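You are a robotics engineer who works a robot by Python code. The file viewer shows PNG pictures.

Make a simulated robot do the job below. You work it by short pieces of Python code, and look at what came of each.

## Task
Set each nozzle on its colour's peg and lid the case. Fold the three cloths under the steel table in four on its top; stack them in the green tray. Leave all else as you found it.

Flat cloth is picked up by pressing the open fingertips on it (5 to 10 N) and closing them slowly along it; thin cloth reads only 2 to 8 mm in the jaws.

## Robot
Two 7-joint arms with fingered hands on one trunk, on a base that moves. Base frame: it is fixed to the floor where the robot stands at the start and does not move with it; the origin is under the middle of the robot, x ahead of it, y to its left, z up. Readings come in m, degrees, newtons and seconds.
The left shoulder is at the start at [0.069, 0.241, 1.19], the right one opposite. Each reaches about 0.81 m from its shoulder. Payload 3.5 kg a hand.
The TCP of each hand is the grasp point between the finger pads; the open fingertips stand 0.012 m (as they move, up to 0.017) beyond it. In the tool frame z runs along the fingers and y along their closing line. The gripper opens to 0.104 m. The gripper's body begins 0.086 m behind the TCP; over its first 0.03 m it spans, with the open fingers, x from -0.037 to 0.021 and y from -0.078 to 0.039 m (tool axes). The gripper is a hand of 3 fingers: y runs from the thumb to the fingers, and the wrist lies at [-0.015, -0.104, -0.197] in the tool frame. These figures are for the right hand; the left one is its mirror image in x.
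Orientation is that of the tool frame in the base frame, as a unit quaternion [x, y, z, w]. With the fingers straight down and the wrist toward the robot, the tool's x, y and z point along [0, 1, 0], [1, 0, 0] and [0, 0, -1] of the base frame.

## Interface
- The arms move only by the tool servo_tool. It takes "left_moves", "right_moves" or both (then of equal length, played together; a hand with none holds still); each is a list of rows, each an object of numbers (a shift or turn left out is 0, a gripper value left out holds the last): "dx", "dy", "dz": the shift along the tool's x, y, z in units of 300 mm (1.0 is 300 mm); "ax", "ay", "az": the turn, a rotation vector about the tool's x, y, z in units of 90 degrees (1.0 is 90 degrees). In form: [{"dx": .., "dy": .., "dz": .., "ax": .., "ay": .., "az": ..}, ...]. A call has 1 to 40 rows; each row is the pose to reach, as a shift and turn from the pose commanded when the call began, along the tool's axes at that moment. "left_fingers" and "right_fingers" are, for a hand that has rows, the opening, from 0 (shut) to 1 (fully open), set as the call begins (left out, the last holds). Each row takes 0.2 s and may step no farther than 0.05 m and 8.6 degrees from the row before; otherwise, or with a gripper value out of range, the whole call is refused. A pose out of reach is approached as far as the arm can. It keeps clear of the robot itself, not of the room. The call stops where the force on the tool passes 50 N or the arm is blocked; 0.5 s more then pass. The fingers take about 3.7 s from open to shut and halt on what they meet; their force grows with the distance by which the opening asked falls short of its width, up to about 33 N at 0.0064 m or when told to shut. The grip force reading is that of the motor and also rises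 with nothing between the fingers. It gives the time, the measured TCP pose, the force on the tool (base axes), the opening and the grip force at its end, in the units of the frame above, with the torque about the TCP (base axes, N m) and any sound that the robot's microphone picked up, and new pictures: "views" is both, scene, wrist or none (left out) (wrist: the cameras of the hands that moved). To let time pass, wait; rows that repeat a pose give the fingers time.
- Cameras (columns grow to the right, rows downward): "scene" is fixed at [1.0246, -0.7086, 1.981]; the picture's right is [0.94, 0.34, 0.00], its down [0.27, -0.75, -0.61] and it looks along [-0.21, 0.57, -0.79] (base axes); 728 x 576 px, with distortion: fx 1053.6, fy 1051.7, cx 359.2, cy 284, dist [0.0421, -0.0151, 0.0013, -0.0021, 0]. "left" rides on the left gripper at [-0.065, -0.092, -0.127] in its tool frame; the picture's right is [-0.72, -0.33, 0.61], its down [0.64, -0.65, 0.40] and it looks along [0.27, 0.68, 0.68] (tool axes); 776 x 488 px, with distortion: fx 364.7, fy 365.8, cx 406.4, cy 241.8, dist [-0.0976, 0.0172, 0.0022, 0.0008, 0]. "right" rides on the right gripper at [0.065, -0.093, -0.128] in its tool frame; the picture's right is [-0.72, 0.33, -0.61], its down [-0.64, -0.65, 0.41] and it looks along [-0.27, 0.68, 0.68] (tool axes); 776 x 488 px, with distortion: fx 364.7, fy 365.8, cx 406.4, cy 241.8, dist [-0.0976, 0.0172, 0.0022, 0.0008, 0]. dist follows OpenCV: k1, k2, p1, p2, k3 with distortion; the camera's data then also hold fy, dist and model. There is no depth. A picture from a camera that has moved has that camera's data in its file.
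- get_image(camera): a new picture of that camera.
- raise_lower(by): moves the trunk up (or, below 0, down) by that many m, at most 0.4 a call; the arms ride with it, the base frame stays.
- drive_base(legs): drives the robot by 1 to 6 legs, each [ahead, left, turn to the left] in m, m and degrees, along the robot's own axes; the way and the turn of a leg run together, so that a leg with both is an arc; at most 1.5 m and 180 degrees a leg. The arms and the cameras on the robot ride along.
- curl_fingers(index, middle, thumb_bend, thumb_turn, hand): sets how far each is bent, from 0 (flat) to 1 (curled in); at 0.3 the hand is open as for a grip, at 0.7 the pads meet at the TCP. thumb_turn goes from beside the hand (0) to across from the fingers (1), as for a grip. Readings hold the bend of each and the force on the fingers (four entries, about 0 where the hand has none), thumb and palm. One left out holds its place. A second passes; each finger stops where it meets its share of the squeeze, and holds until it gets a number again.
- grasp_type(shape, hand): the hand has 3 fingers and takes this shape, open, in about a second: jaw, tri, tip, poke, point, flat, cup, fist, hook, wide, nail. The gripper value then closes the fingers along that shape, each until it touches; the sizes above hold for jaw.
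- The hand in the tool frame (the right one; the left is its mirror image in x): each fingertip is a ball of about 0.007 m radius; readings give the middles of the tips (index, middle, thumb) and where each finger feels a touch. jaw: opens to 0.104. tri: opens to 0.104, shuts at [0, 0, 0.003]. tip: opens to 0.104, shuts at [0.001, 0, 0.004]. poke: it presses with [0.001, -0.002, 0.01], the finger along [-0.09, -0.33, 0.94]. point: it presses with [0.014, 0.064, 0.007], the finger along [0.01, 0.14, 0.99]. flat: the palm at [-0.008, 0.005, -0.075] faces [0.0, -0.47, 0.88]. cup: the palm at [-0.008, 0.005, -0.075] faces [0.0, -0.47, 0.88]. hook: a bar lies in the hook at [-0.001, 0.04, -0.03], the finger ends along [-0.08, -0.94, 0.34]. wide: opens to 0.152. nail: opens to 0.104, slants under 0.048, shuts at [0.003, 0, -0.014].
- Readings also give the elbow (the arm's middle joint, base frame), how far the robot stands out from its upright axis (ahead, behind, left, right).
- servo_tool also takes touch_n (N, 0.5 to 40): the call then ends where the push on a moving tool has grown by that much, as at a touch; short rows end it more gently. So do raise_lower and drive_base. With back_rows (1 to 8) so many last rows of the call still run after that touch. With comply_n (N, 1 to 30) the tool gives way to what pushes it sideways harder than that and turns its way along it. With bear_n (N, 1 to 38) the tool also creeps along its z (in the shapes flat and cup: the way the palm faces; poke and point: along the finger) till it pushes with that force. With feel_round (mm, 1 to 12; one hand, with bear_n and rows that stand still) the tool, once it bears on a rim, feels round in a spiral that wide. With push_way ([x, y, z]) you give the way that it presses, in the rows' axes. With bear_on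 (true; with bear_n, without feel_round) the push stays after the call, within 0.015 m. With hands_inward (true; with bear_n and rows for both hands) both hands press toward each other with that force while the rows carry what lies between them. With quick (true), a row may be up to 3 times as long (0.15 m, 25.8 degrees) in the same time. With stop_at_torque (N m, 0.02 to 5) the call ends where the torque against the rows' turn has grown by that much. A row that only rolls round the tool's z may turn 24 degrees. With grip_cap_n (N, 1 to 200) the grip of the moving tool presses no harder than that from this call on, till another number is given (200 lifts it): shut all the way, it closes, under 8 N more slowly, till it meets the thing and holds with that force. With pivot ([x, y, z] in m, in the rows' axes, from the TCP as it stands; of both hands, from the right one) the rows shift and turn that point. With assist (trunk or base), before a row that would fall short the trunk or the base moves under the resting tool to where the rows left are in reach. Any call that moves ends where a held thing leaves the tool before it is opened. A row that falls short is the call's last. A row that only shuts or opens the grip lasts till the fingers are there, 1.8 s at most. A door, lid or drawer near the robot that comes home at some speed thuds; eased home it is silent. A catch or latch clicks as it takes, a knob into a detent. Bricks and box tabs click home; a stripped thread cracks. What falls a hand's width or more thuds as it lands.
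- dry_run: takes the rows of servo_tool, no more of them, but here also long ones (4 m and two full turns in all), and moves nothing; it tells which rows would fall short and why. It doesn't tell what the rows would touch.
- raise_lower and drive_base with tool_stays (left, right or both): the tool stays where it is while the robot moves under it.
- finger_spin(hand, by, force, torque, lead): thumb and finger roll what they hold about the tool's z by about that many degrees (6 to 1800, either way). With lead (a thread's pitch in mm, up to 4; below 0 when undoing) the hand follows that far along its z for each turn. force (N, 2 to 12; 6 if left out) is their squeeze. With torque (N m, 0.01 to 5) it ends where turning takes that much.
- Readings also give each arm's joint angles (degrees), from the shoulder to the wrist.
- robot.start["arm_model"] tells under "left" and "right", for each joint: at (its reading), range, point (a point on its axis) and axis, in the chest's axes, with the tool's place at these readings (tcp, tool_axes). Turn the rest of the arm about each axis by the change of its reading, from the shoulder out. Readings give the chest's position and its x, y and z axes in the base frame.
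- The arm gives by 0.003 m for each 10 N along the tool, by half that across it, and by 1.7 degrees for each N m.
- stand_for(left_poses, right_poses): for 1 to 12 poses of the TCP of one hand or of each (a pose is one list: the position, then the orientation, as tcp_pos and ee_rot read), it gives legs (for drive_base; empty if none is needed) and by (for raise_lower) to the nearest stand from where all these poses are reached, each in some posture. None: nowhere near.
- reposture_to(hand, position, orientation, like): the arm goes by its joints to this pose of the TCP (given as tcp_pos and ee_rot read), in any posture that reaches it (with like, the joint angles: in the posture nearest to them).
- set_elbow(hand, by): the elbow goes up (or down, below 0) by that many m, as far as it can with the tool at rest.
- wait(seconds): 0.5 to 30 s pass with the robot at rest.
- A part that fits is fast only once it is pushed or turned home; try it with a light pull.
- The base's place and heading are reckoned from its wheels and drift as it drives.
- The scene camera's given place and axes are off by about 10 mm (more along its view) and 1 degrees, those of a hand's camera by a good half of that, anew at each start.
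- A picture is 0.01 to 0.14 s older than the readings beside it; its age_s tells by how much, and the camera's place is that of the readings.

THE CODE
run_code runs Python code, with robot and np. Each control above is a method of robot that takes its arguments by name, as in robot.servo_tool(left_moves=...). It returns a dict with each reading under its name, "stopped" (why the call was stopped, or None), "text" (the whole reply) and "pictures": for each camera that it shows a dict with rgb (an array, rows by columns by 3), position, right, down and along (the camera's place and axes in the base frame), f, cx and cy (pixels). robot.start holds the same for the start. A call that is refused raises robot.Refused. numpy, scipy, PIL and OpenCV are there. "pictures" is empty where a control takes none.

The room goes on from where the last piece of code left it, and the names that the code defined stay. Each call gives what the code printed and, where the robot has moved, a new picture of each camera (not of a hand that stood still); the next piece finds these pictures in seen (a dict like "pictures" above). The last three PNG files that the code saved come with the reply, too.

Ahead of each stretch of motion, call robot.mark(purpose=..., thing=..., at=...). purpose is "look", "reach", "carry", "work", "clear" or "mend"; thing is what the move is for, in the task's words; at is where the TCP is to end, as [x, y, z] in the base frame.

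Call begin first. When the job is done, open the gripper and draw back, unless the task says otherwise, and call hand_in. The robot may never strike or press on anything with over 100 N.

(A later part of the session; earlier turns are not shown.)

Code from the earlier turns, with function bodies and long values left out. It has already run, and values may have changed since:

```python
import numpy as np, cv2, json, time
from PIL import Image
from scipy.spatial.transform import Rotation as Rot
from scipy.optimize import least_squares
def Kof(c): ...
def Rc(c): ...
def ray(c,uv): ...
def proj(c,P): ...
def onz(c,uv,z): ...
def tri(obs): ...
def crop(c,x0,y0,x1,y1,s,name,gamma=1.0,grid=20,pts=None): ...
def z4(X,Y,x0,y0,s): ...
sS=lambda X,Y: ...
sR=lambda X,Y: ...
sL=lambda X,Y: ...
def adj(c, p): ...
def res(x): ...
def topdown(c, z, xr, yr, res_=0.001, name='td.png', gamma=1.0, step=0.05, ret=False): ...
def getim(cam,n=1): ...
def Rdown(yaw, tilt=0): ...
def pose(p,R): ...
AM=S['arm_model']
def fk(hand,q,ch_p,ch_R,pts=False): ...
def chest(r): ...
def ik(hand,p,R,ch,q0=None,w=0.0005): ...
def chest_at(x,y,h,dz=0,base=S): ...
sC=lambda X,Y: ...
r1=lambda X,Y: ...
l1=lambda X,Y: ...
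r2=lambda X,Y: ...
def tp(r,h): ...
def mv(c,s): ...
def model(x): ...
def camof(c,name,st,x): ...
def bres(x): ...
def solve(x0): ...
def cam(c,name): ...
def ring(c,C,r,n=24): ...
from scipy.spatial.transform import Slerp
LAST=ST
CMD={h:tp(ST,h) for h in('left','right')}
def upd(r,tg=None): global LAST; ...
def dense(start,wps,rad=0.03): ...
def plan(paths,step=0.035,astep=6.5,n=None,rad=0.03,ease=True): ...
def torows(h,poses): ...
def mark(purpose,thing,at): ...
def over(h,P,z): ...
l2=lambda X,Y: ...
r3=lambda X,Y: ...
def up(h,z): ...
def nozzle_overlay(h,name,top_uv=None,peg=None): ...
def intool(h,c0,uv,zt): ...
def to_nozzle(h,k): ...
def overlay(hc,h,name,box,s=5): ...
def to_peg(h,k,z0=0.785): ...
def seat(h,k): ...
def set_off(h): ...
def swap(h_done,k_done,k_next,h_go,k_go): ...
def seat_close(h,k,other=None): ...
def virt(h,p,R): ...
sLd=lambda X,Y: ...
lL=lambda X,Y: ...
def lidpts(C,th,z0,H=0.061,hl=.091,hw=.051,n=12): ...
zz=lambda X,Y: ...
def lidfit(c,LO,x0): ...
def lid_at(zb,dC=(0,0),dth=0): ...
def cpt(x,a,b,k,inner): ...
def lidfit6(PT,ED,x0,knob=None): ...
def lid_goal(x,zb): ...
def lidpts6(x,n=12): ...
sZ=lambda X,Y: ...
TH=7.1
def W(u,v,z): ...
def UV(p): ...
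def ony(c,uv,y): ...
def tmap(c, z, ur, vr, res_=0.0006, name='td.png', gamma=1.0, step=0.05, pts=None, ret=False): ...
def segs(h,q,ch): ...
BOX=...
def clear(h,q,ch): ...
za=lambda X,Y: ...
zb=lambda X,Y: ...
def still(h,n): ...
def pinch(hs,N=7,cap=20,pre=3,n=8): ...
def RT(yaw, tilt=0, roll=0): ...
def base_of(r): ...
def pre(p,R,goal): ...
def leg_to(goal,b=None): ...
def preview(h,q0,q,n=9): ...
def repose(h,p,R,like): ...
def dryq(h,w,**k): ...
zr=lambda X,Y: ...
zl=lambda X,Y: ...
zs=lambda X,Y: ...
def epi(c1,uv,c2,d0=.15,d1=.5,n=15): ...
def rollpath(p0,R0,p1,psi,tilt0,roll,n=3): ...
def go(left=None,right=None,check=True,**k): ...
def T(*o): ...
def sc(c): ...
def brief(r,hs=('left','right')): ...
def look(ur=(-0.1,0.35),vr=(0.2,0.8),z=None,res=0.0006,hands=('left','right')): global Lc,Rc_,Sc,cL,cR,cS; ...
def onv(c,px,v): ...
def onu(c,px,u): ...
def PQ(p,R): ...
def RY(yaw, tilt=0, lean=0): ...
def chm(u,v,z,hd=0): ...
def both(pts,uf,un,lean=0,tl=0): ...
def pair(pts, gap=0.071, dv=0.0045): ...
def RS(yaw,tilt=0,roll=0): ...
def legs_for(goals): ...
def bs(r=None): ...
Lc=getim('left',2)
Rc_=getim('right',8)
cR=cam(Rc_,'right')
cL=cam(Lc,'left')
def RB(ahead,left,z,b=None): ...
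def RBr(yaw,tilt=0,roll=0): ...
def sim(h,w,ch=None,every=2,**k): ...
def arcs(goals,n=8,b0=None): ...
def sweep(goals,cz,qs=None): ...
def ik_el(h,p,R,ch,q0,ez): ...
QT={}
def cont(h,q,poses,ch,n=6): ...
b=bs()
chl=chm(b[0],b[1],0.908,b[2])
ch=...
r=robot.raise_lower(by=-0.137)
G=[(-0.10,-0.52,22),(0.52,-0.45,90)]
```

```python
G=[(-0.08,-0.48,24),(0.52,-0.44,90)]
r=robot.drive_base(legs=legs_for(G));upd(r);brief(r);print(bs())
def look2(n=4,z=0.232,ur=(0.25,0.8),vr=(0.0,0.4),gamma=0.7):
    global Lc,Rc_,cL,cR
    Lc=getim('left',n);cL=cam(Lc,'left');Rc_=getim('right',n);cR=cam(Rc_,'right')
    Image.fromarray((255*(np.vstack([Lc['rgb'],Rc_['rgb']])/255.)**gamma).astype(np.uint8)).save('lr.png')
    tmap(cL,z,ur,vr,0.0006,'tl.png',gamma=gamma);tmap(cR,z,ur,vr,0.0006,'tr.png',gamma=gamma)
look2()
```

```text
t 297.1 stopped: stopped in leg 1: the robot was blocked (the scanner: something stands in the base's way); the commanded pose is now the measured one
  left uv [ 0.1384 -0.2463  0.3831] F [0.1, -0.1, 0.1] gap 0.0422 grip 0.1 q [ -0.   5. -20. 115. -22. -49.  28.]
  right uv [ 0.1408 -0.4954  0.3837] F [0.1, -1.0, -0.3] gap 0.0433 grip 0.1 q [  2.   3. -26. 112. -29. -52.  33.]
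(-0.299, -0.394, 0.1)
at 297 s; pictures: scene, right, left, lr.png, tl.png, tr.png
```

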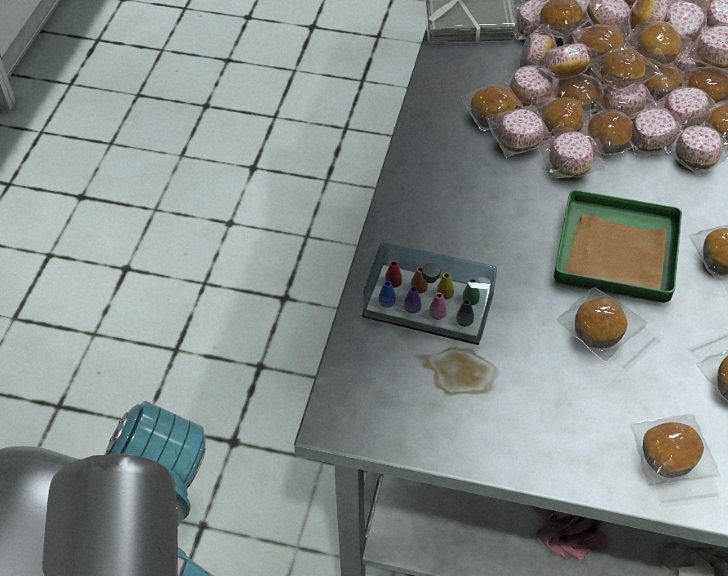

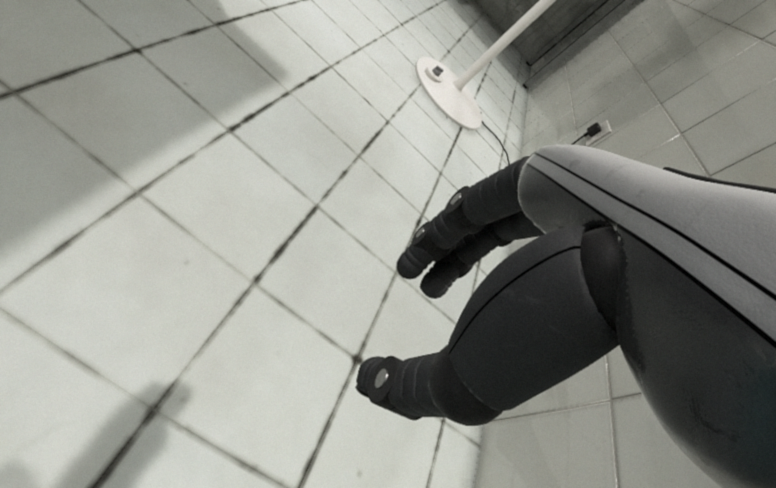

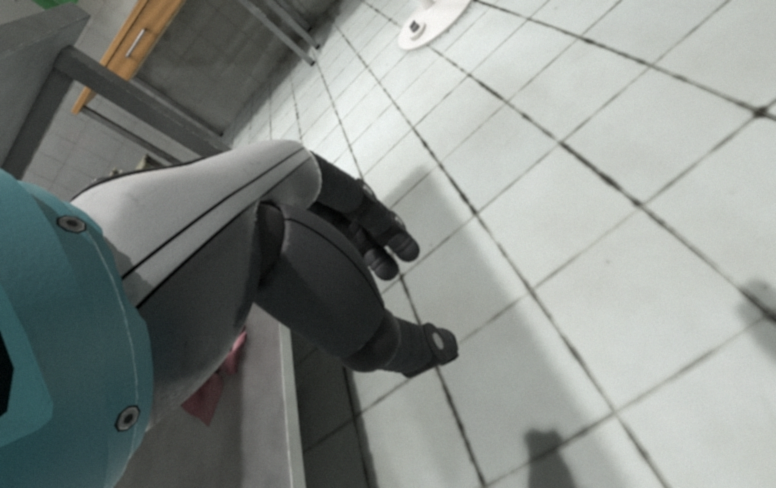

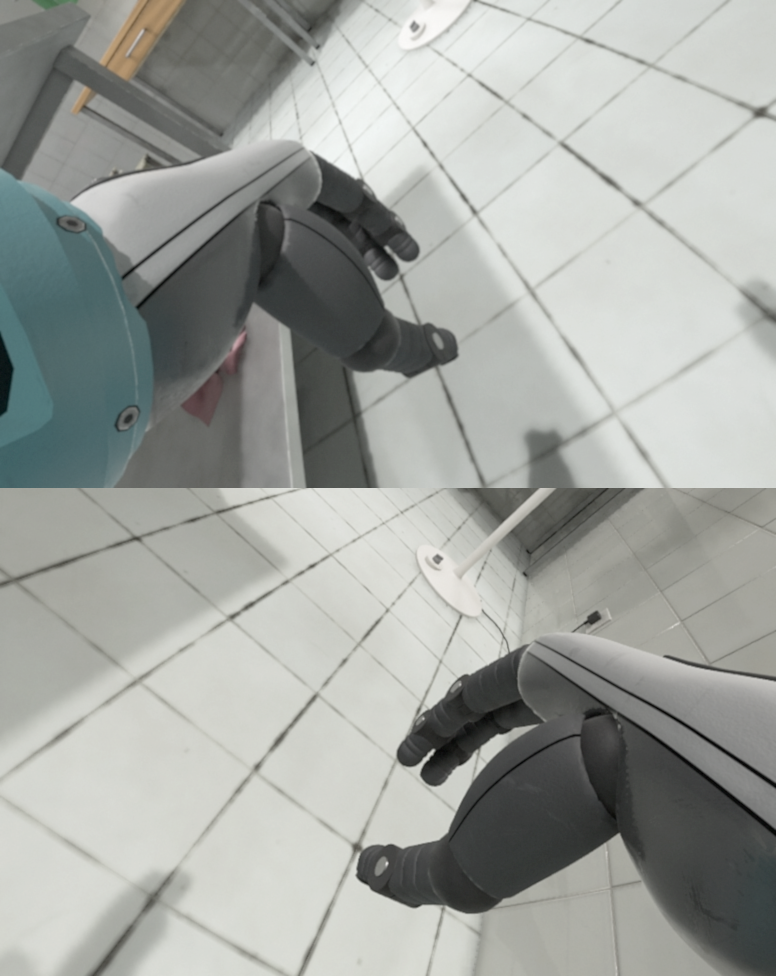

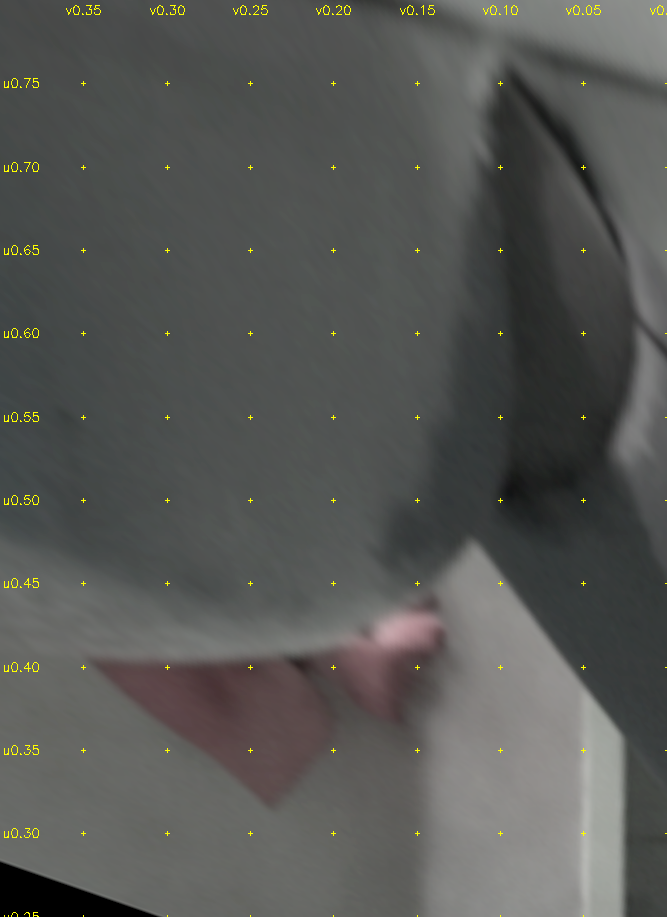

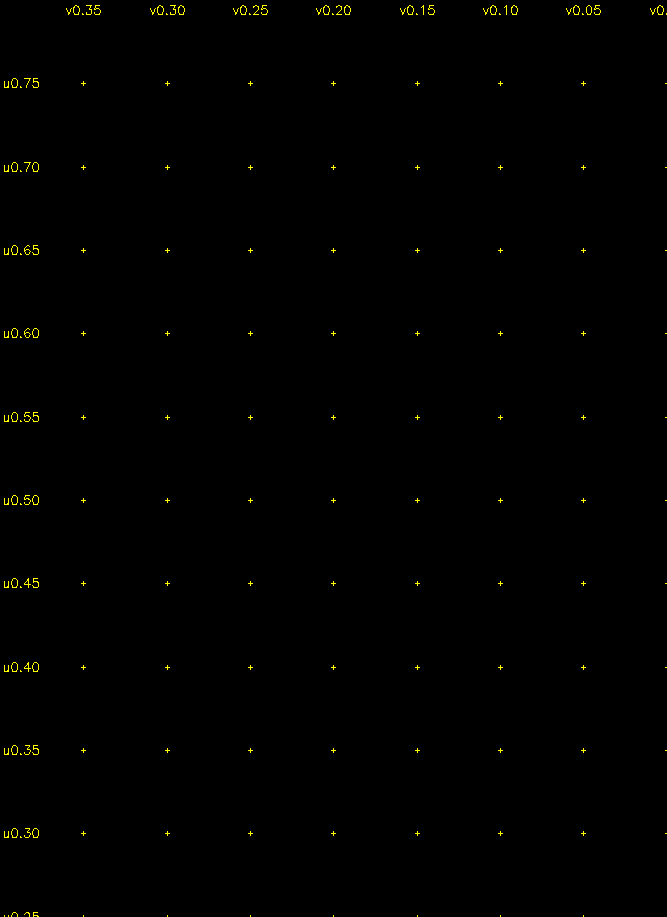

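```python
def camat(h,p,R):
    c=dict(cL if h=='left' else cR); P0,R0=tp(LAST,h)
    for k in('right','down','along'): c[k]=R@R0.T@np.array(c[k])
    c['position']=p+R@R0.T@(np.array(c['position'])-P0); return c
c=camat('left',W(0.1427,0.4312,0.8582),RT(-90))
for px in[(557,62),(545,78),(535,10),(520,0),(605,5),(628,0)]: print(px,UV(onz(c,px,0.0)).round(2),UV(onz(c,px,0.2)).round(2))
def walk(o,name,d=0):
    if isinstance(o,dict) and 'rgb' in o and 'position' in o: yield name,o
    elif isinstance(o,dict) and d<3:
        for k,v in list(o.items()):
            if isinstance(k,str) and not k.startswith('__'): yield from walk(v,name+'.'+k,d+1)
    elif isinstance(o,(list,tuple)) and d<3 and len(o)<30:
        for i,v in enumerate(o): yield from walk(v,name+'.%d'%i,d+1)
hits=[]
for n,o in walk(dict(globals()),''):
    try:
        q=(W(-0.3,-0.75,0.1)-np.array(o['position']))@Rc(o)
        if q[2]>0 and abs(q[0]/q[2]*o['f'])<o['cx']+60 and abs(q[1]/q[2]*o['f'])<o['cy']+60: hits.append((n,o));print(n,UV(np.array(o['position'])).round(2),np.round([q[0]/q[2]*o['f']+o['cx'],q[1]/q[2]*o['f']+o['cy']]))
    except Exception as e: pass
```

```text
.hits.55971167.1 [0.08 0.54 0.99] [509.  50.]
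.hits.55971168.1 [0.08 0.54 0.99] [509.  50.]
.hits.55971169.1 [0.08 0.54 0.99] [509.  50.]
.hits.55971170.1 [0.08 0.54 0.99] [509.  50.]
.hits.55971171.1 [0.08 0.54 0.99] [509.  50.]
.hits.55971172.1 [0.08 0.54 0.99] [509.  50.]
.hits.55971173.1 [0.08 0.54 0.99] [509.  50.]
.hits.55971174.1 [0.08 0.54 0.99] [509.  50.]
.hits.55971175.1 [0.08 0.54 0.99] [509.  50.]
.hits.55971176.1 [0.08 0.54 0.99] [509.  50.]
.hits.55971177.1 [0.08 0.54 0.99] [509.  50.]
.hits.55971178.1 [0.08 0.54 0.99] [509.  50.]
.hits.55971179.1 [0.08 0.54 0.99] [509.  50.]
.hits.55971180.1 [0.08 0.54 0.99] [509.  50.]
.hits.55971181.1 [0.08 0.54 0.99] [509.  50.]
.hits.55971182.1 [0.08 0.54 0.99] [509.  50.]
.hits.55971183.1 [0.08 0.54 0.99] [509.  50.]
.hits.55971184.1 [0.08 0.54 0.99] [509.  50.]
.hits.55971185.1 [0.08 0.54 0.99] [509.  50.]
.hits.55971186.1 [0.08 0.54 0.99] [509.  50.]
.hits.55971187.1 [0.08 0.54 0.99] [509.  50.]
.hits.55971188.1 [0.08 0.54 0.99] [509.  50.]
.hits.55971189.1 [0.08 0.54 0.99] [509.  50.]
.hits.55971190.1 [0.08 0.54 0.99] [509.  50.]
.hits.55971191.1 [0.08 0.54 0.99] [509.  50.]
.hits.55971192.1 [0.08 0.54 0.99] [509.  50.]
.hits.55971193.1 [0.08 0.54 0.99] [509.  50.]
.hits.55971194.1 [0.08 0.54 0.99] [509.  50.]
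.hits.55971195.1 [0.08 0.54 0.99] [509.  50.]
.hits.55971196.1 [0.08 0.54 0.99] [509.  50.]
.hits.55971197.1 [0.08 0.54 0.99] [509.  50.]
.hits.55971198.1 [0.08 0.54 0.99] [509.  50.]
.hits.55971199.1 [0.08 0.54 0.99] [509.  50.]
.hits.55971200.1 [0.08 0.54 0.99] [509.  50.]
.hits.55971201.1 [0.08 0.54 0.99] [509.  50.]
.hits.55971202.1 [0.08 0.54 0.99] [509.  50.]
.hits.55971203.1 [0.08 0.54 0.99] [509.  50.]
.hits.55971204.1 [0.08 0.54 0.99] [509.  50.]
.hits.55971205.1 [0.08 0.54 0.99] [509.  50.]
.hits.55971206.1 [0.08 0.54 0.99] [509.  50.]
.hits.55971207.1 [0.08 0.54 0.99] [509.  50.]
.hits.55971208.1 [0.08 0.54 0.99] [509.  50.]
.hits.55971209.1 [0.08 0.54 0.99] [509.  50.]
.hits.55971210.1 [0.08 0.54 0.99] [509.  50.]
.hits.55971211.1 [0.08 0.54 0.99] [509.  50.]
.hits.55971212.1 [0.08 0.54 0.99] [509.  50.]
.hits.55971213.1 [0.08 0.54 0.99] [509.  50.]
.hits.55971214.1 [0.08 0.54 0.99] [509.  50.]
.hits.55971215.1 [0.08 0.54 0.99] [509.  50.]
.hits.55971216.1 [0.08 0.54 0.99] [509.  50.]
.hits.55971217.1 [0.08 0.54 0.99] [509.  50.]
.hits.55971218.1 [0.08 0.54 0.99] [509.  50.]
.hits.55971219.1 [0.08 0.54 0.99] [509.  50.]
.hits.55971220.1 [0.08 0.54 0.99] [509.  50.]
.hits.55971221.1 [0.08 0.54 0.99] [509.  50.]
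.hits.55971222.1 [0.08 0.54 0.99] [509.  50.]
.hits.55971223.1 [0.08 0.54 0.99] [509.  50.]
.hits.55971224.1 [0.08 0.54 0.99] [509.  50.]
.hits.55971225.1 [0.08 0.54 0.99] [509.  50.]
.hits.55971226.1 [0.08 0.54 0.99] [509.  50.]
.hits.55971227.1 [0.08 0.54 0.99] [509.  50.]
.hits.55971228.1 [0.08 0.54 0.99] [509.  50.]
.hits.55971229.1 [0.08 0.54 0.99] [509.  50.]
.hits.55971230.1 [0.08 0.54 0.99] [509.  50.]
.hits.55971231.1 [0.08 0.54 0.99] [509.  50.]
.hits.55971232.1 [0.08 0.54 0.99] [509.  50.]
.hits.55971233.1 [0.08 0.54 0.99] [509.  50.]
.hits.55971234.1 [0.08 0.54 0.99] [509.  50.]
.hits.55971235.1 [0.08 0.54 0.99] [509.  50.]
.hits.55971236.1 [0.08 0.54 0.99] [509.  50.]
.hits.55971237.1 [0.08 0.54 0.99] [509.  50.]
.hits.55971238.1 [0.08 0.54 0.99] [509.  50.]
.hits.55971239.1 [0.08 0.54 0.99] [509.  50.]
.hits.55971240.1 [0.08 0.54 0.99] [509.  50.]
.hits.55971241.1 [0.08 0.54 0.99] [509.  50.]
.hits.55971242.1 [0.08 0.54 0.99] [509.  50.]
.hits.55971243.1 [0.08 0.54 0.99] [509.  50.]
.hits.55971244.1 [0.08 0.54 0.99] [509.  50.]
.hits.55971245.1 [0.08 0.54 0.99] [509.  50.]
.hits.55971246.1 [0.08 0.54 0.99] [509.  50.]
.hits.55971247.1 [0.08 0.54 0.99] [509.  50.]
.hits.55971248.1 [0.08 0.54 0.99] [509.  50.]
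.hits.55971249.1 [0.08 0.54 0.99] [509.  50.]
.hits.55971250.1 [0.08 0.54 0.99] [509.  50.]
.hits.55971251.1 [0.08 0.54 0.99] [509.  50.]
.hits.55971252.1 [0.08 0.54 0.99] [509.  50.]
.hits.55971253.1 [0.08 0.54 0.99] [509.  50.]
.hits.55971254.1 [0.08 0.54 0.99] [509.  50.]
.hits.55971255.1 [0.08 0.54 0.99] [509.  50.]
.hits.55971256.1 [0.08 0.54 0.99] [509.  50.]
.hits.55971257.1 [0.08 0.54 0.99] [509.  50.]
.hits.55971258.1 [0.08 0.54 0.99] [509.  50.]
.hits.55971259.1 [0.08 0.54 0.99] [509.  50.]
.hits.55971260.1 [0.08 0.54 0.99] [509.  50.]
.hits.55971261.1 [0.08 0.54 0.99] [509.  50.]
.hits.55971262.1 [0.08 0.54 0.99] [509.  50.]
.hits.55971263.1 [0.08 0.54 0.99] [509.  50.]
.hits.55971264.1 [0.08 0.54 0.99] [509.  50.]
.hits.55971265.1 [0.08 0.54 0.99] [509.  50.]
.hits.55971266.1 [0.08 0.54 0.99] [509.  50.]
.hits.55971267.1 [0.08 0.54 0.99] [509.  50.]
.hits.55971268.1 [0.08 0.54 0.99] [509.  50.]
.hits.55971269.1 [0.08 0.54 0.99] [509.  50.]
.hits.55971270.1 [0.08 0.54 0.99] [509.  50.]
.hits.55971271.1 [0.08 0.54 0.99] [509.  50.]
.hits.55971272.1 [0.08 0.54 0.99] [509.  50.]
.hits.55971273.1 [0.08 0.54 0.99] [509.  50.]
.hits.55971274.1 [0.08 0.54 0.99] [509.  50.]
.hits.55971275.1 [0.08 0.54 0.99] [509.  50.]
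.hits.55971276.1 [0.08 0.54 0.99] [509.  50.]
.hits.55971277.1 [0.08 0.54 0.99] [509.  50.]
.hits.55971278.1 [0.08 0.54 0.99] [509.  50.]
.hits.55971279.1 [0.08 0.54 0.99] [509.  50.]
.hits.55971280.1 [0.08 0.54 0.99] [509.  50.]
.hits.55971281.1 [0.08 0.54 0.99] [509.  50.]
.hits.55971282.1 [0.08 0.54 0.99] [509.  50.]
.hits.55971283.1 [0.08 0.54 0.99] [509.  50.]
.hits.55971284.1 [0.08 0.54 0.99] [509.  50.]
.hits.55971285.1 [0.08 0.54 0.99] [509.  50.]
.hits.55971286.1 [0.08 0.54 0.99] [509.  50.]
.hits.55971287.1 [0.08 0.54 0.99] [509.  50.]
.hits.55971288.1 [0.08 0.54 0.99] [509.  50.]
.hits.55971289.1 [0.08 0.54 0.99] [509.  50.]
.hits.55971290.1 [0.08 0.54 0.99] [509.  50.]
.hits.55971291.1 [0.08 0.54 0.99] [509.  50.]
.hits.55971292.1 [0.08 0.54 0.99] [509.  50.]
.hits.55971293.1 [0.08 0.54 0.99] [509.  50.]
.hits.55971294.1 [0.08 0.54 0.99] [509.  50.]
.hits.55971295.1 [0.08 0.54 0.99] [509.  50.]
.hits.55971296.1 [0.08 0.54 0.99] [509.  50.]
.hits.55971297.1 [0.08 0.54 0.99] [509.  50.]
.hits.55971298.1 [0.08 0.54 0.99] [509.  50.]
.hits.55971299.1 [0.08 0.54 0.99] [509.  50.]
.hits.55971300.1 [0.08 0.54 0.99] [509.  50.]
.hits.55971301.1 [0.08 0.54 0.99] [509.  50.]
.hits.55971302.1 [0.08 0.54 0.99] [509.  50.]
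.hits.55971303.1 [0.08 0.54 0.99] [509.  50.]
.hits.55971304.1 [0.08 0.54 0.99] [509.  50.]
.hits.55971305.1 [0.08 0.54 0.99] [509.  50.]
.hits.55971306.1 [0.08 0.54 0.99] [509.  50.]
.hits.55971307.1 [0.08 0.54 0.99] [509.  50.]
.hits.55971308.1 [0.08 0.54 0.99] [509.  50.]
.hits.55971309.1 [0.08 0.54 0.99] [509.  50.]
.hits.55971310.1 [0.08 0.54 0.99] [509.  50.]
.hits.55971311.1 [0.08 0.54 0.99] [509.  50.]
.hits.55971312.1 [0.08 0.54 0.99] [509.  50.]
.hits.55971313.1 [0.08 0.54 0.99] [509.  50.]
.hits.55971314.1 [0.08 0.54 0.99] [509.  50.]
.hits.55971315.1 [0.08 0.54 0.99] [509.  50.]
.hits.55971316.1 [0.08 0.54 0.99] [509.  50.]
.hits.55971317.1 [0.08 0.54 0.99] [509.  50.]
.hits.55971318.1 [0.08 0.54 0.99] [509.  50.]
.hits.55971319.1 [0.08 0.54 0.99] [509.  50.]
.hits.55971320.1 [0.08 0.54 0.99] [509.  50.]
.hits.55971321.1 [0.08 0.54 0.99] [509.  50.]
.hits.55971322.1 [0.08 0.54 0.99] [509.  50.]
.hits.55971323.1 [0.08 0.54 0.99] [509.  50.]
.hits.55971324.1 [0.08 0.54 0.99] [509.  50.]
.hits.55971325.1 [0.08 0.54 0.99] [509.  50.]
.hits.55971326.1 [0.08 0.54 0.99] [509.  50.]
.hits.55971327.1 [0.08 0.54 0.99] [509.  50.]
.hits.55971328.1 [0.08 0.54 0.99] Traceback (most recent call last):
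  File "code136", line 19, in <module>
    if q[2]>0 and abs(q[0]/q[2]*o['f'])<o['cx']+60 and abs(q[1]/q[2]*o['f'])<o['cy']+60: hits.append((n,o));print(n,UV(np.array(o['position'])).round(2),np.round([q[0]/q[2]*o['f']+o['cx'],q[1]/q[2]*o['f']+o['cy']]))
                                                                                                            ~~~~~^^^^^^^^^^^^^^^^^^^^^^^^^^^^^^^^^^^^^^^^^^^^^^^^^^^^^^^^^^^^^^^^^^^^^^^^^^^^^^^^^^^^^^^^^^^^^^^^^^^^^^
<run_path>.BrokenOff: this piece has run for an hour
at 297 s; pictures: none, as the robot has not moved
```

```python
first=hits[:12]; del hits
for px in[(557,62),(545,78),(535,10),(520,0),(605,5),(628,0)]: print(px,UV(onz(c,px,0.0)).round(2),UV(onz(c,px,0.2)).round(2))
print([n for n,o in first])
```

```text
(557, 62) [-0.42 -0.64 -0.  ] [-0.32 -0.4   0.2 ]
(545, 78) [-0.35 -0.61 -0.  ] [-0.26 -0.38  0.2 ]
(535, 10) [-0.59 -1.01  0.  ] [-0.46 -0.7   0.2 ]
(520, 0) [-0.61 -1.16  0.  ] [-0.47 -0.82  0.2 ]
(605, 5) [-0.71 -0.7   0.  ] [-0.55 -0.45  0.2 ]
(628, 0) [-0.76 -0.63  0.  ] [-0.59 -0.39  0.2 ]
['.c', '.hits.0.1', '.hits.1.1', '.hits.2.1', '.hits.3.1', '.hits.4.1', '.hits.5.1', '.hits.6.1', '.hits.7.1', '.hits.8.1', '.hits.9.1', '.hits.10.1']
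at 297 s; pictures: none, as the robot has not moved
```

```python
G=[(0.16,-0.385,8),(0.52,-0.44,90)]
sweep(G,0.909)
print(legs_for(G))
```

```text
-0.18 -0.4 2 [(0.123, 'upper0'), (0.424, 'cam0')] wall 0.25
-0.07 -0.4 4 [(0.082, 'elbow0'), (0.413, 'cam0')] wall 0.25
0.05 -0.39 6 [(0.075, 'elbow0'), (0.398, 'cam0')] wall 0.26
0.16 -0.38 8 [(0.066, 'elbow0'), (0.38, 'cam0')] wall 0.27
0.24 -0.45 29 [(0.12, 'wrist0'), (0.329, 'cam0')] wall 0.26
0.33 -0.48 49 [(0.102, 'wrist0'), (0.233, 'hand3')] wall 0.3
0.43 -0.48 70 [(0.091, 'wrist0'), (0.132, 'hand3')] wall 0.4
0.52 -0.44 90 [(0.09, 'wrist0'), (0.089, 'wrist0')] wall 0.51
[[0.45840490812187745, -0.023100883430520157, 7.900000000000007], [0.21233534729968684, -0.33570426747035176, 82.0]]
at 297 s; pictures: none, as the robot has not moved
```

```python
G=[(0.18,-0.385,6),(0.52,-0.44,90)]
r=robot.drive_base(legs=legs_for(G));upd(r);brief(r);print(bs())
look2()
```

```text
t 303.4 stopped: None
  left uv [0.4163 0.0002 0.3831] F [0.0, -0.1, 0.1] gap 0.0422 grip 0.1 q [ -0.   5. -20. 115. -22. -49.  28.]
  right uv [ 0.6647 -0.0192  0.3837] F [0.6, 0.0, 0.0] gap 0.0433 grip 0.0 q [  2.   3. -26. 112. -29. -52.  33.]
   ! cut short: leg 2
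(0.526, -0.446, 85.3)
at 303 s; pictures: scene, right, left, lr.png, tl.png, tr.png
```

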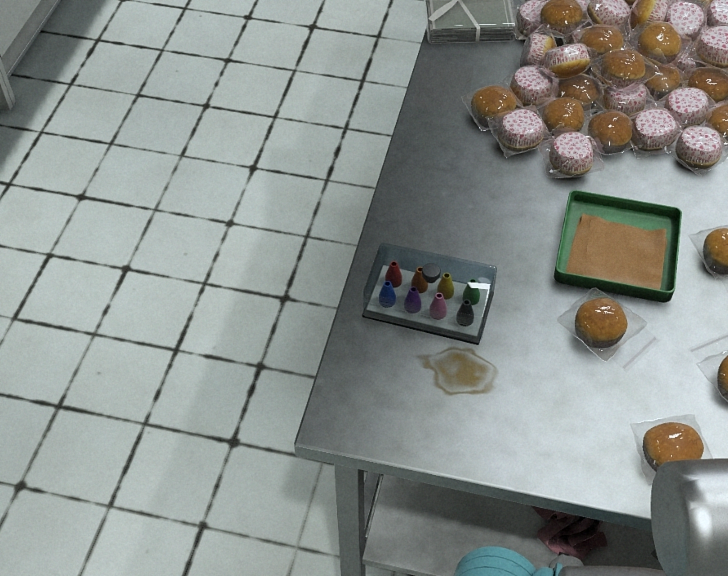

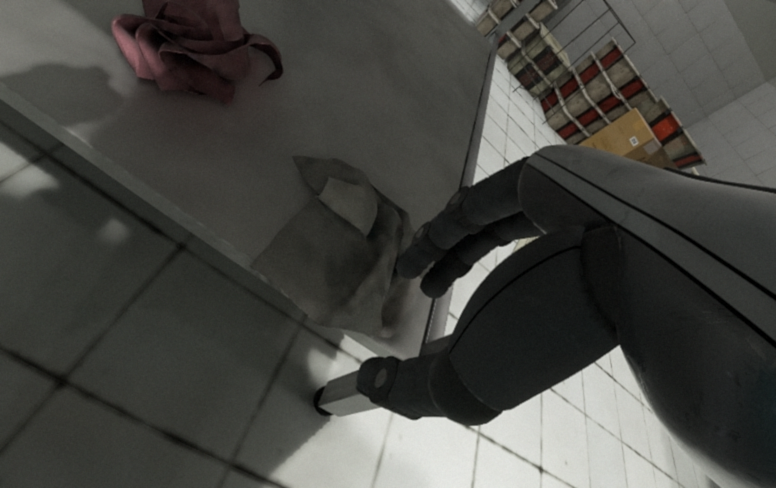

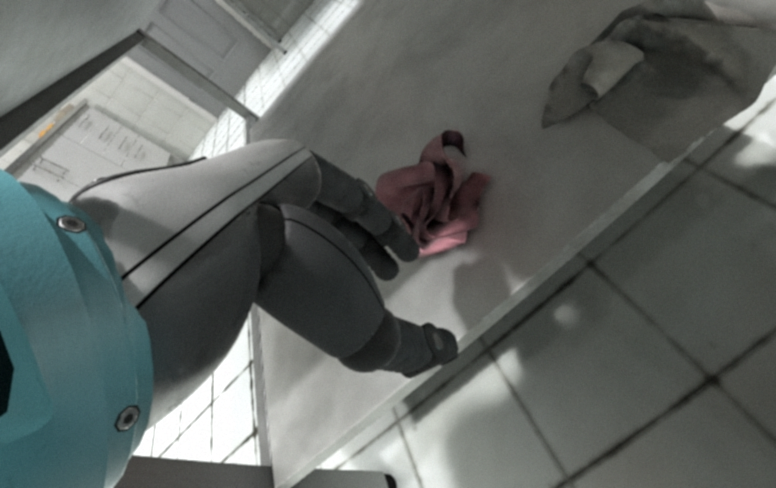

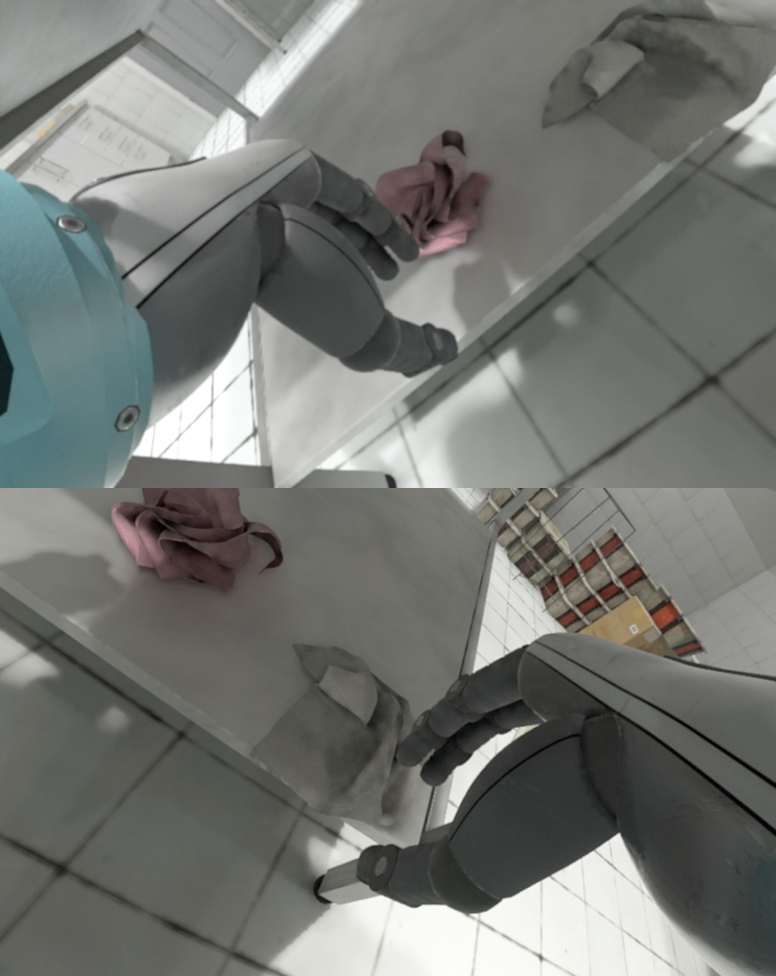

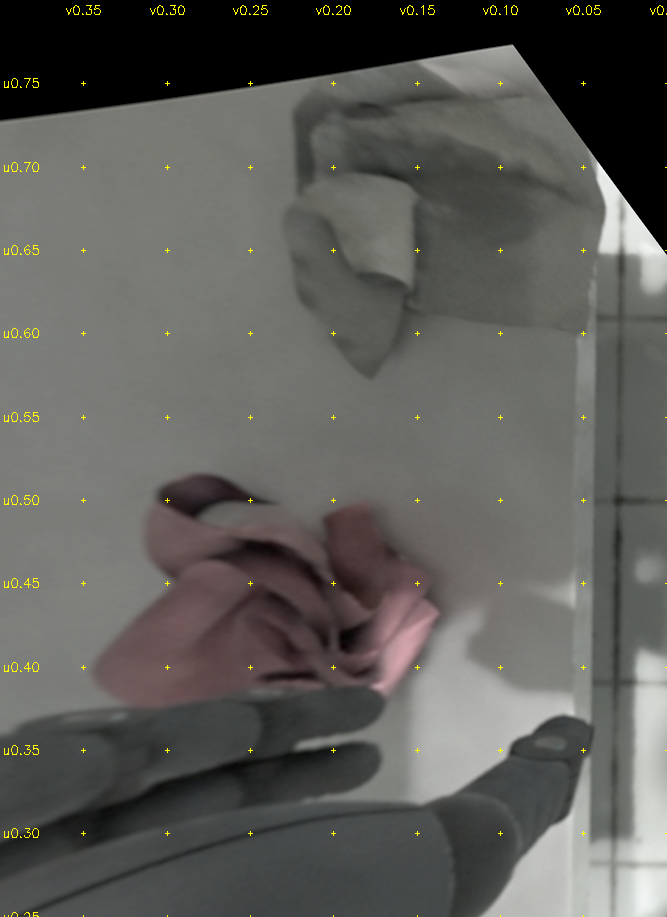

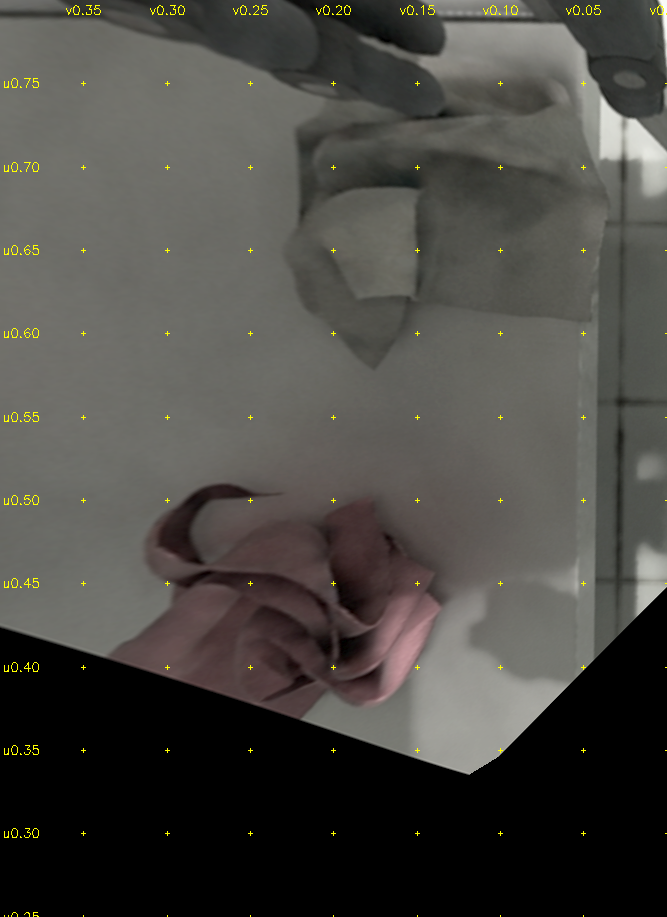

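```python
crop(Rc_,230,130,450,360,4.3,'a.png',gamma=0.55)
q1={h:np.array(LAST[h+'_joint angles'],float) for h in('left','right')}
for bu,bv in((0.49,-0.29),(0.53,-0.29),(0.51,-0.32),(0.51,-0.26)):
    ch=chm(bu,bv,0.909,90);print(bu,bv)
    for h,tg,yw,tl in(('left',(0.355,0.243),-35,8),('left',(0.355,0.243),-55,8),('right',(0.635,0.08),-35,0)):
        q,w0,e=cont(h,q1[h],[(W(tg[0],min(tg[1],0.13),0.32),RS(yw,tl))],ch)
        c0=clear(h,q,ch)
        q,w,e=cont(h,q,[(W(*tg,0.27),RS(yw,tl)),(W(*tg,0.237),RS(yw,tl))],ch)
        print('   ',h,yw,c0,w,clear(h,q,ch),e,np.round(q).astype(int))
```

```text
0.49 -0.29
    left -35 (0.068, 'wrist1') (-0.014, 'elbow0') (-0.014, 'elbow0') 0.0 [ 42  21 -58  54  19  -4  13]
    left -55 (0.01, 'elbow0') (-0.062, 'elbow0') (-0.062, 'elbow1') 0.0 [  66   21 -111   44   43   16   20]
    right -35 (0.067, 'wrist1') (0.075, 'wrist1') (0.086, 'hand3') 0.0 [  2 -13 -11  75 -69 -39  88]
0.53 -0.29
    left -35 (0.065, 'fore0') (-0.027, 'elbow0') (-0.027, 'elbow0') 0.0 [ 44  26 -65  54  23   1  15]
    left -55 (-0.004, 'fore0') (-0.062, 'elbow0') (-0.062, 'elbow0') 0.0 [  66   24 -112   42   36   21   26]
    right -35 (0.067, 'wrist1') (0.075, 'wrist1') (0.086, 'hand3') 0.0 [  4 -15 -16  70 -74 -44  94]
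0.51 -0.32
    left -35 (0.068, 'wrist1') (-0.031, 'elbow0') (-0.031, 'elbow0') 0.0 [ 51  21 -72  46  31   2  13]
    left -55 (0.005, 'fore0') (-0.062, 'elbow0') (-0.061, 'elbow0') 0.0 [  69   14 -125   28   43   26   34]
    right -35 (0.067, 'wrist1') (0.075, 'wrist1') (0.086, 'hand3') 0.0 [  8 -14 -13  70 -69 -42  88]
0.51 -0.26
    left -35 (0.065, 'fore0') (-0.018, 'upper0') (-0.018, 'upper0') 0.0 [ 36  25 -55  61  13  -4  16]
    left -55 (0.001, 'elbow0') (-0.062, 'elbow0') (-0.062, 'elbow1') 0.0 [  60   28 -100   52   34   13   17]
    right -35 (0.067, 'wrist1') (0.075, 'wrist1') (0.086, 'hand3') 0.0 [ -1 -13 -15  74 -75 -41  95]
at 303 s; pictures: a.png
```

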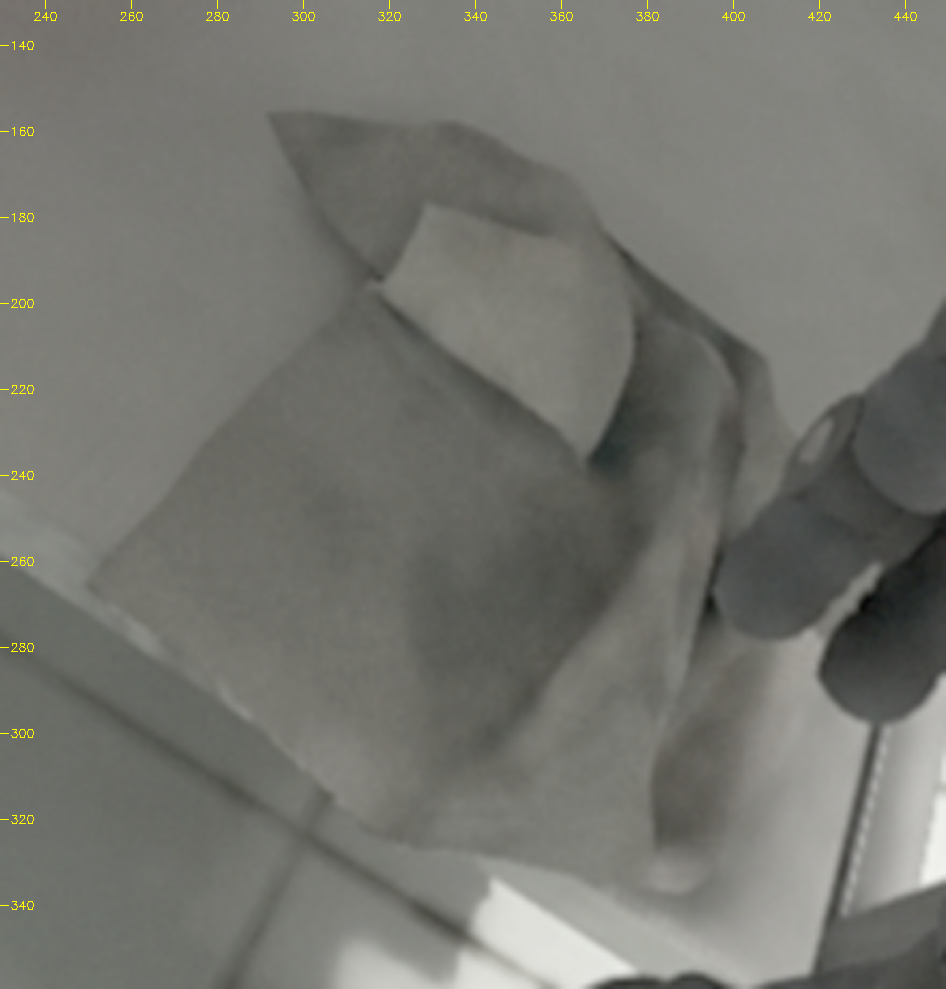

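```python
for bu,bv in((0.53,-0.29),(0.53,-0.32),(0.56,-0.30)):
    ch=chm(bu,bv,0.909,90);print(bu,bv)
    for h,tg,yw,tl in(('left',(0.352,0.243),0,2),('left',(0.352,0.243),15,2),('right',(0.634,0.086),-35,0)):
        q,w0,e=cont(h,q1[h],[(W(tg[0],min(tg[1],0.13),0.32),RS(yw,tl))],ch)
        c0=clear(h,q,ch)
        q,w,e=cont(h,q,[(W(*tg,0.27),RS(yw,tl)),(W(*tg,0.237),RS(yw,tl))],ch)
        print('   ',h,yw,c0,w,clear(h,q,ch),e,np.round(q).astype(int))
```

```text
0.53 -0.29
    left 0 (0.058, 'wrist1') (0.046, 'upper0') (0.046, 'upper0') 0.0 [ 26   3 -15  62 -21 -23  33]
    left 15 (0.058, 'wrist1') (0.047, 'upper0') (0.047, 'upper0') 0.0 [ 26  -7  -5  60 -43 -27  51]
    right -35 (0.064, 'wrist1') (0.072, 'wrist1') (0.087, 'hand3') 0.0 [  5 -15 -16  69 -73 -44  93]
0.53 -0.32
    left 0 (0.058, 'wrist1') (0.044, 'elbow0') (0.044, 'elbow0') 0.0 [ 32   2 -15  55 -20 -22  32]
    left 15 (0.058, 'wrist1') (0.043, 'elbow0') (0.043, 'elbow0') 0.0 [ 32  -7  -5  53 -44 -26  53]
    right -35 (0.064, 'wrist1') (0.072, 'wrist1') (0.087, 'hand3') 0.0 [ 10 -15 -15  67 -70 -45  91]
0.56 -0.3
    left 0 (0.058, 'wrist1') (0.047, 'elbow0') (0.047, 'elbow0') 0.0 [ 28   7 -16  60 -14 -22  30]
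    left 15 (0.058, 'wrist1') (0.051, 'elbow0') (0.051, 'elbow0') 0.0 [ 27  -3  -5  60 -36 -26  47]
    right -35 (0.064, 'wrist1') (0.072, 'wrist1') (0.087, 'hand3') 0.0 [  9 -17 -19  64 -75 -48  97]
at 303 s; pictures: none, as the robot has not moved
```

```python
g=W(0.53,-0.30,0);GO=[g[0],g[1],TH+90]
mark('reach','pink cloth and grey cloth',W(0.35,0.19,0.315))
r=go(left=[pre(W(0.35,0.19,0.315),RS(5,4),GO)],right=[pre(W(0.632,0.075,0.305),RS(-35,0),GO)],step=0.03)
sweep([(0.53,-0.30,90)],0.909)
```

```text
t 306.3 stopped: None
  left uv [0.3868 0.057  0.3154] F [-0.4, -0.2, 0.6] gap 0.0422 grip 0.0 q [ 14.  14. -26.  93. -24. -42.  48.]
  right uv [ 0.658  -0.0805  0.3052] F [0.4, 0.0, 0.4] gap 0.0433 grip 0.1 q [ 18.  12. -58.  91. -39. -81. 103.]
0.53 -0.41 86 [(0.084, 'wrist1'), (0.097, 'hand3')] wall 0.61
0.53 -0.37 88 [(0.069, 'wrist1'), (0.083, 'hand3')] wall 0.65
0.53 -0.34 89 [(0.062, 'wrist1'), (0.08, 'hand3')] wall 0.7
0.53 -0.3 90 [(0.059, 'fore1'), (0.082, 'wrist1')] wall 0.73
at 306 s; pictures: scene, right, left
```

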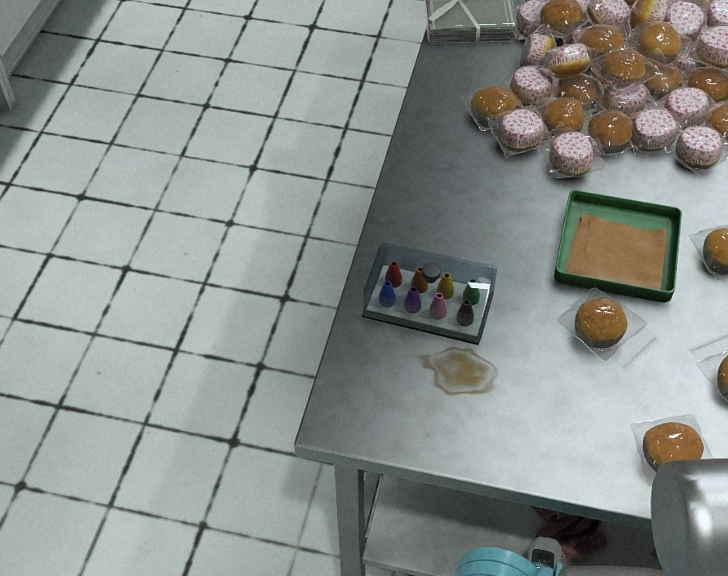

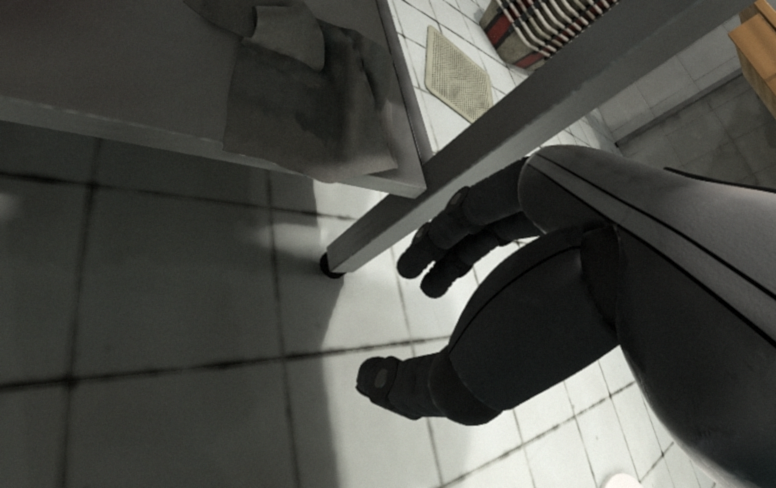

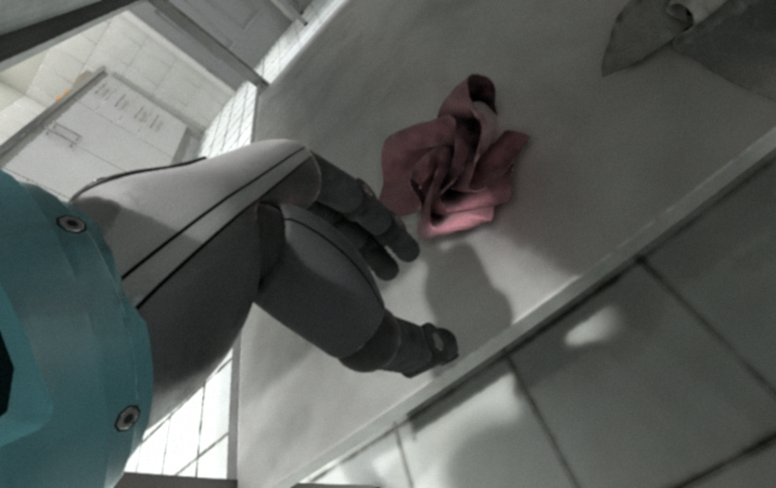

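```python
r=robot.drive_base(legs=legs_for([(0.53,-0.30,90)]));upd(r);brief(r);print(bs(),[clear(h,np.array(r[h+'_joint angles']),chest(r)) for h in('left','right')])
look2(n=6,gamma=0.6)
tmap(cL,0.228,(0.28,0.52),(0.12,0.36),0.0003,'tl.png',gamma=0.6);tmap(cR,0.228,(0.55,0.78),(0.0,0.24),0.0003,'tr.png',gamma=0.6)
```

```text
t 307.9 stopped: None
  left uv [0.3509 0.1908 0.3148] F [0.1, 0.1, 0.3] gap 0.0422 grip 0.0 q [ 14.  14. -26.  93. -24. -42.  48.]
  right uv [0.6323 0.0752 0.3048] F [0.4, -0.1, 0.1] gap 0.0433 grip 0.1 q [ 18.  12. -58.  90. -39. -81. 103.]
(0.529, -0.303, 90.0) [(0.06, 'fore1'), (0.083, 'wrist1')]
at 308 s; pictures: scene, right, left, lr.png, tl.png, tr.png
```

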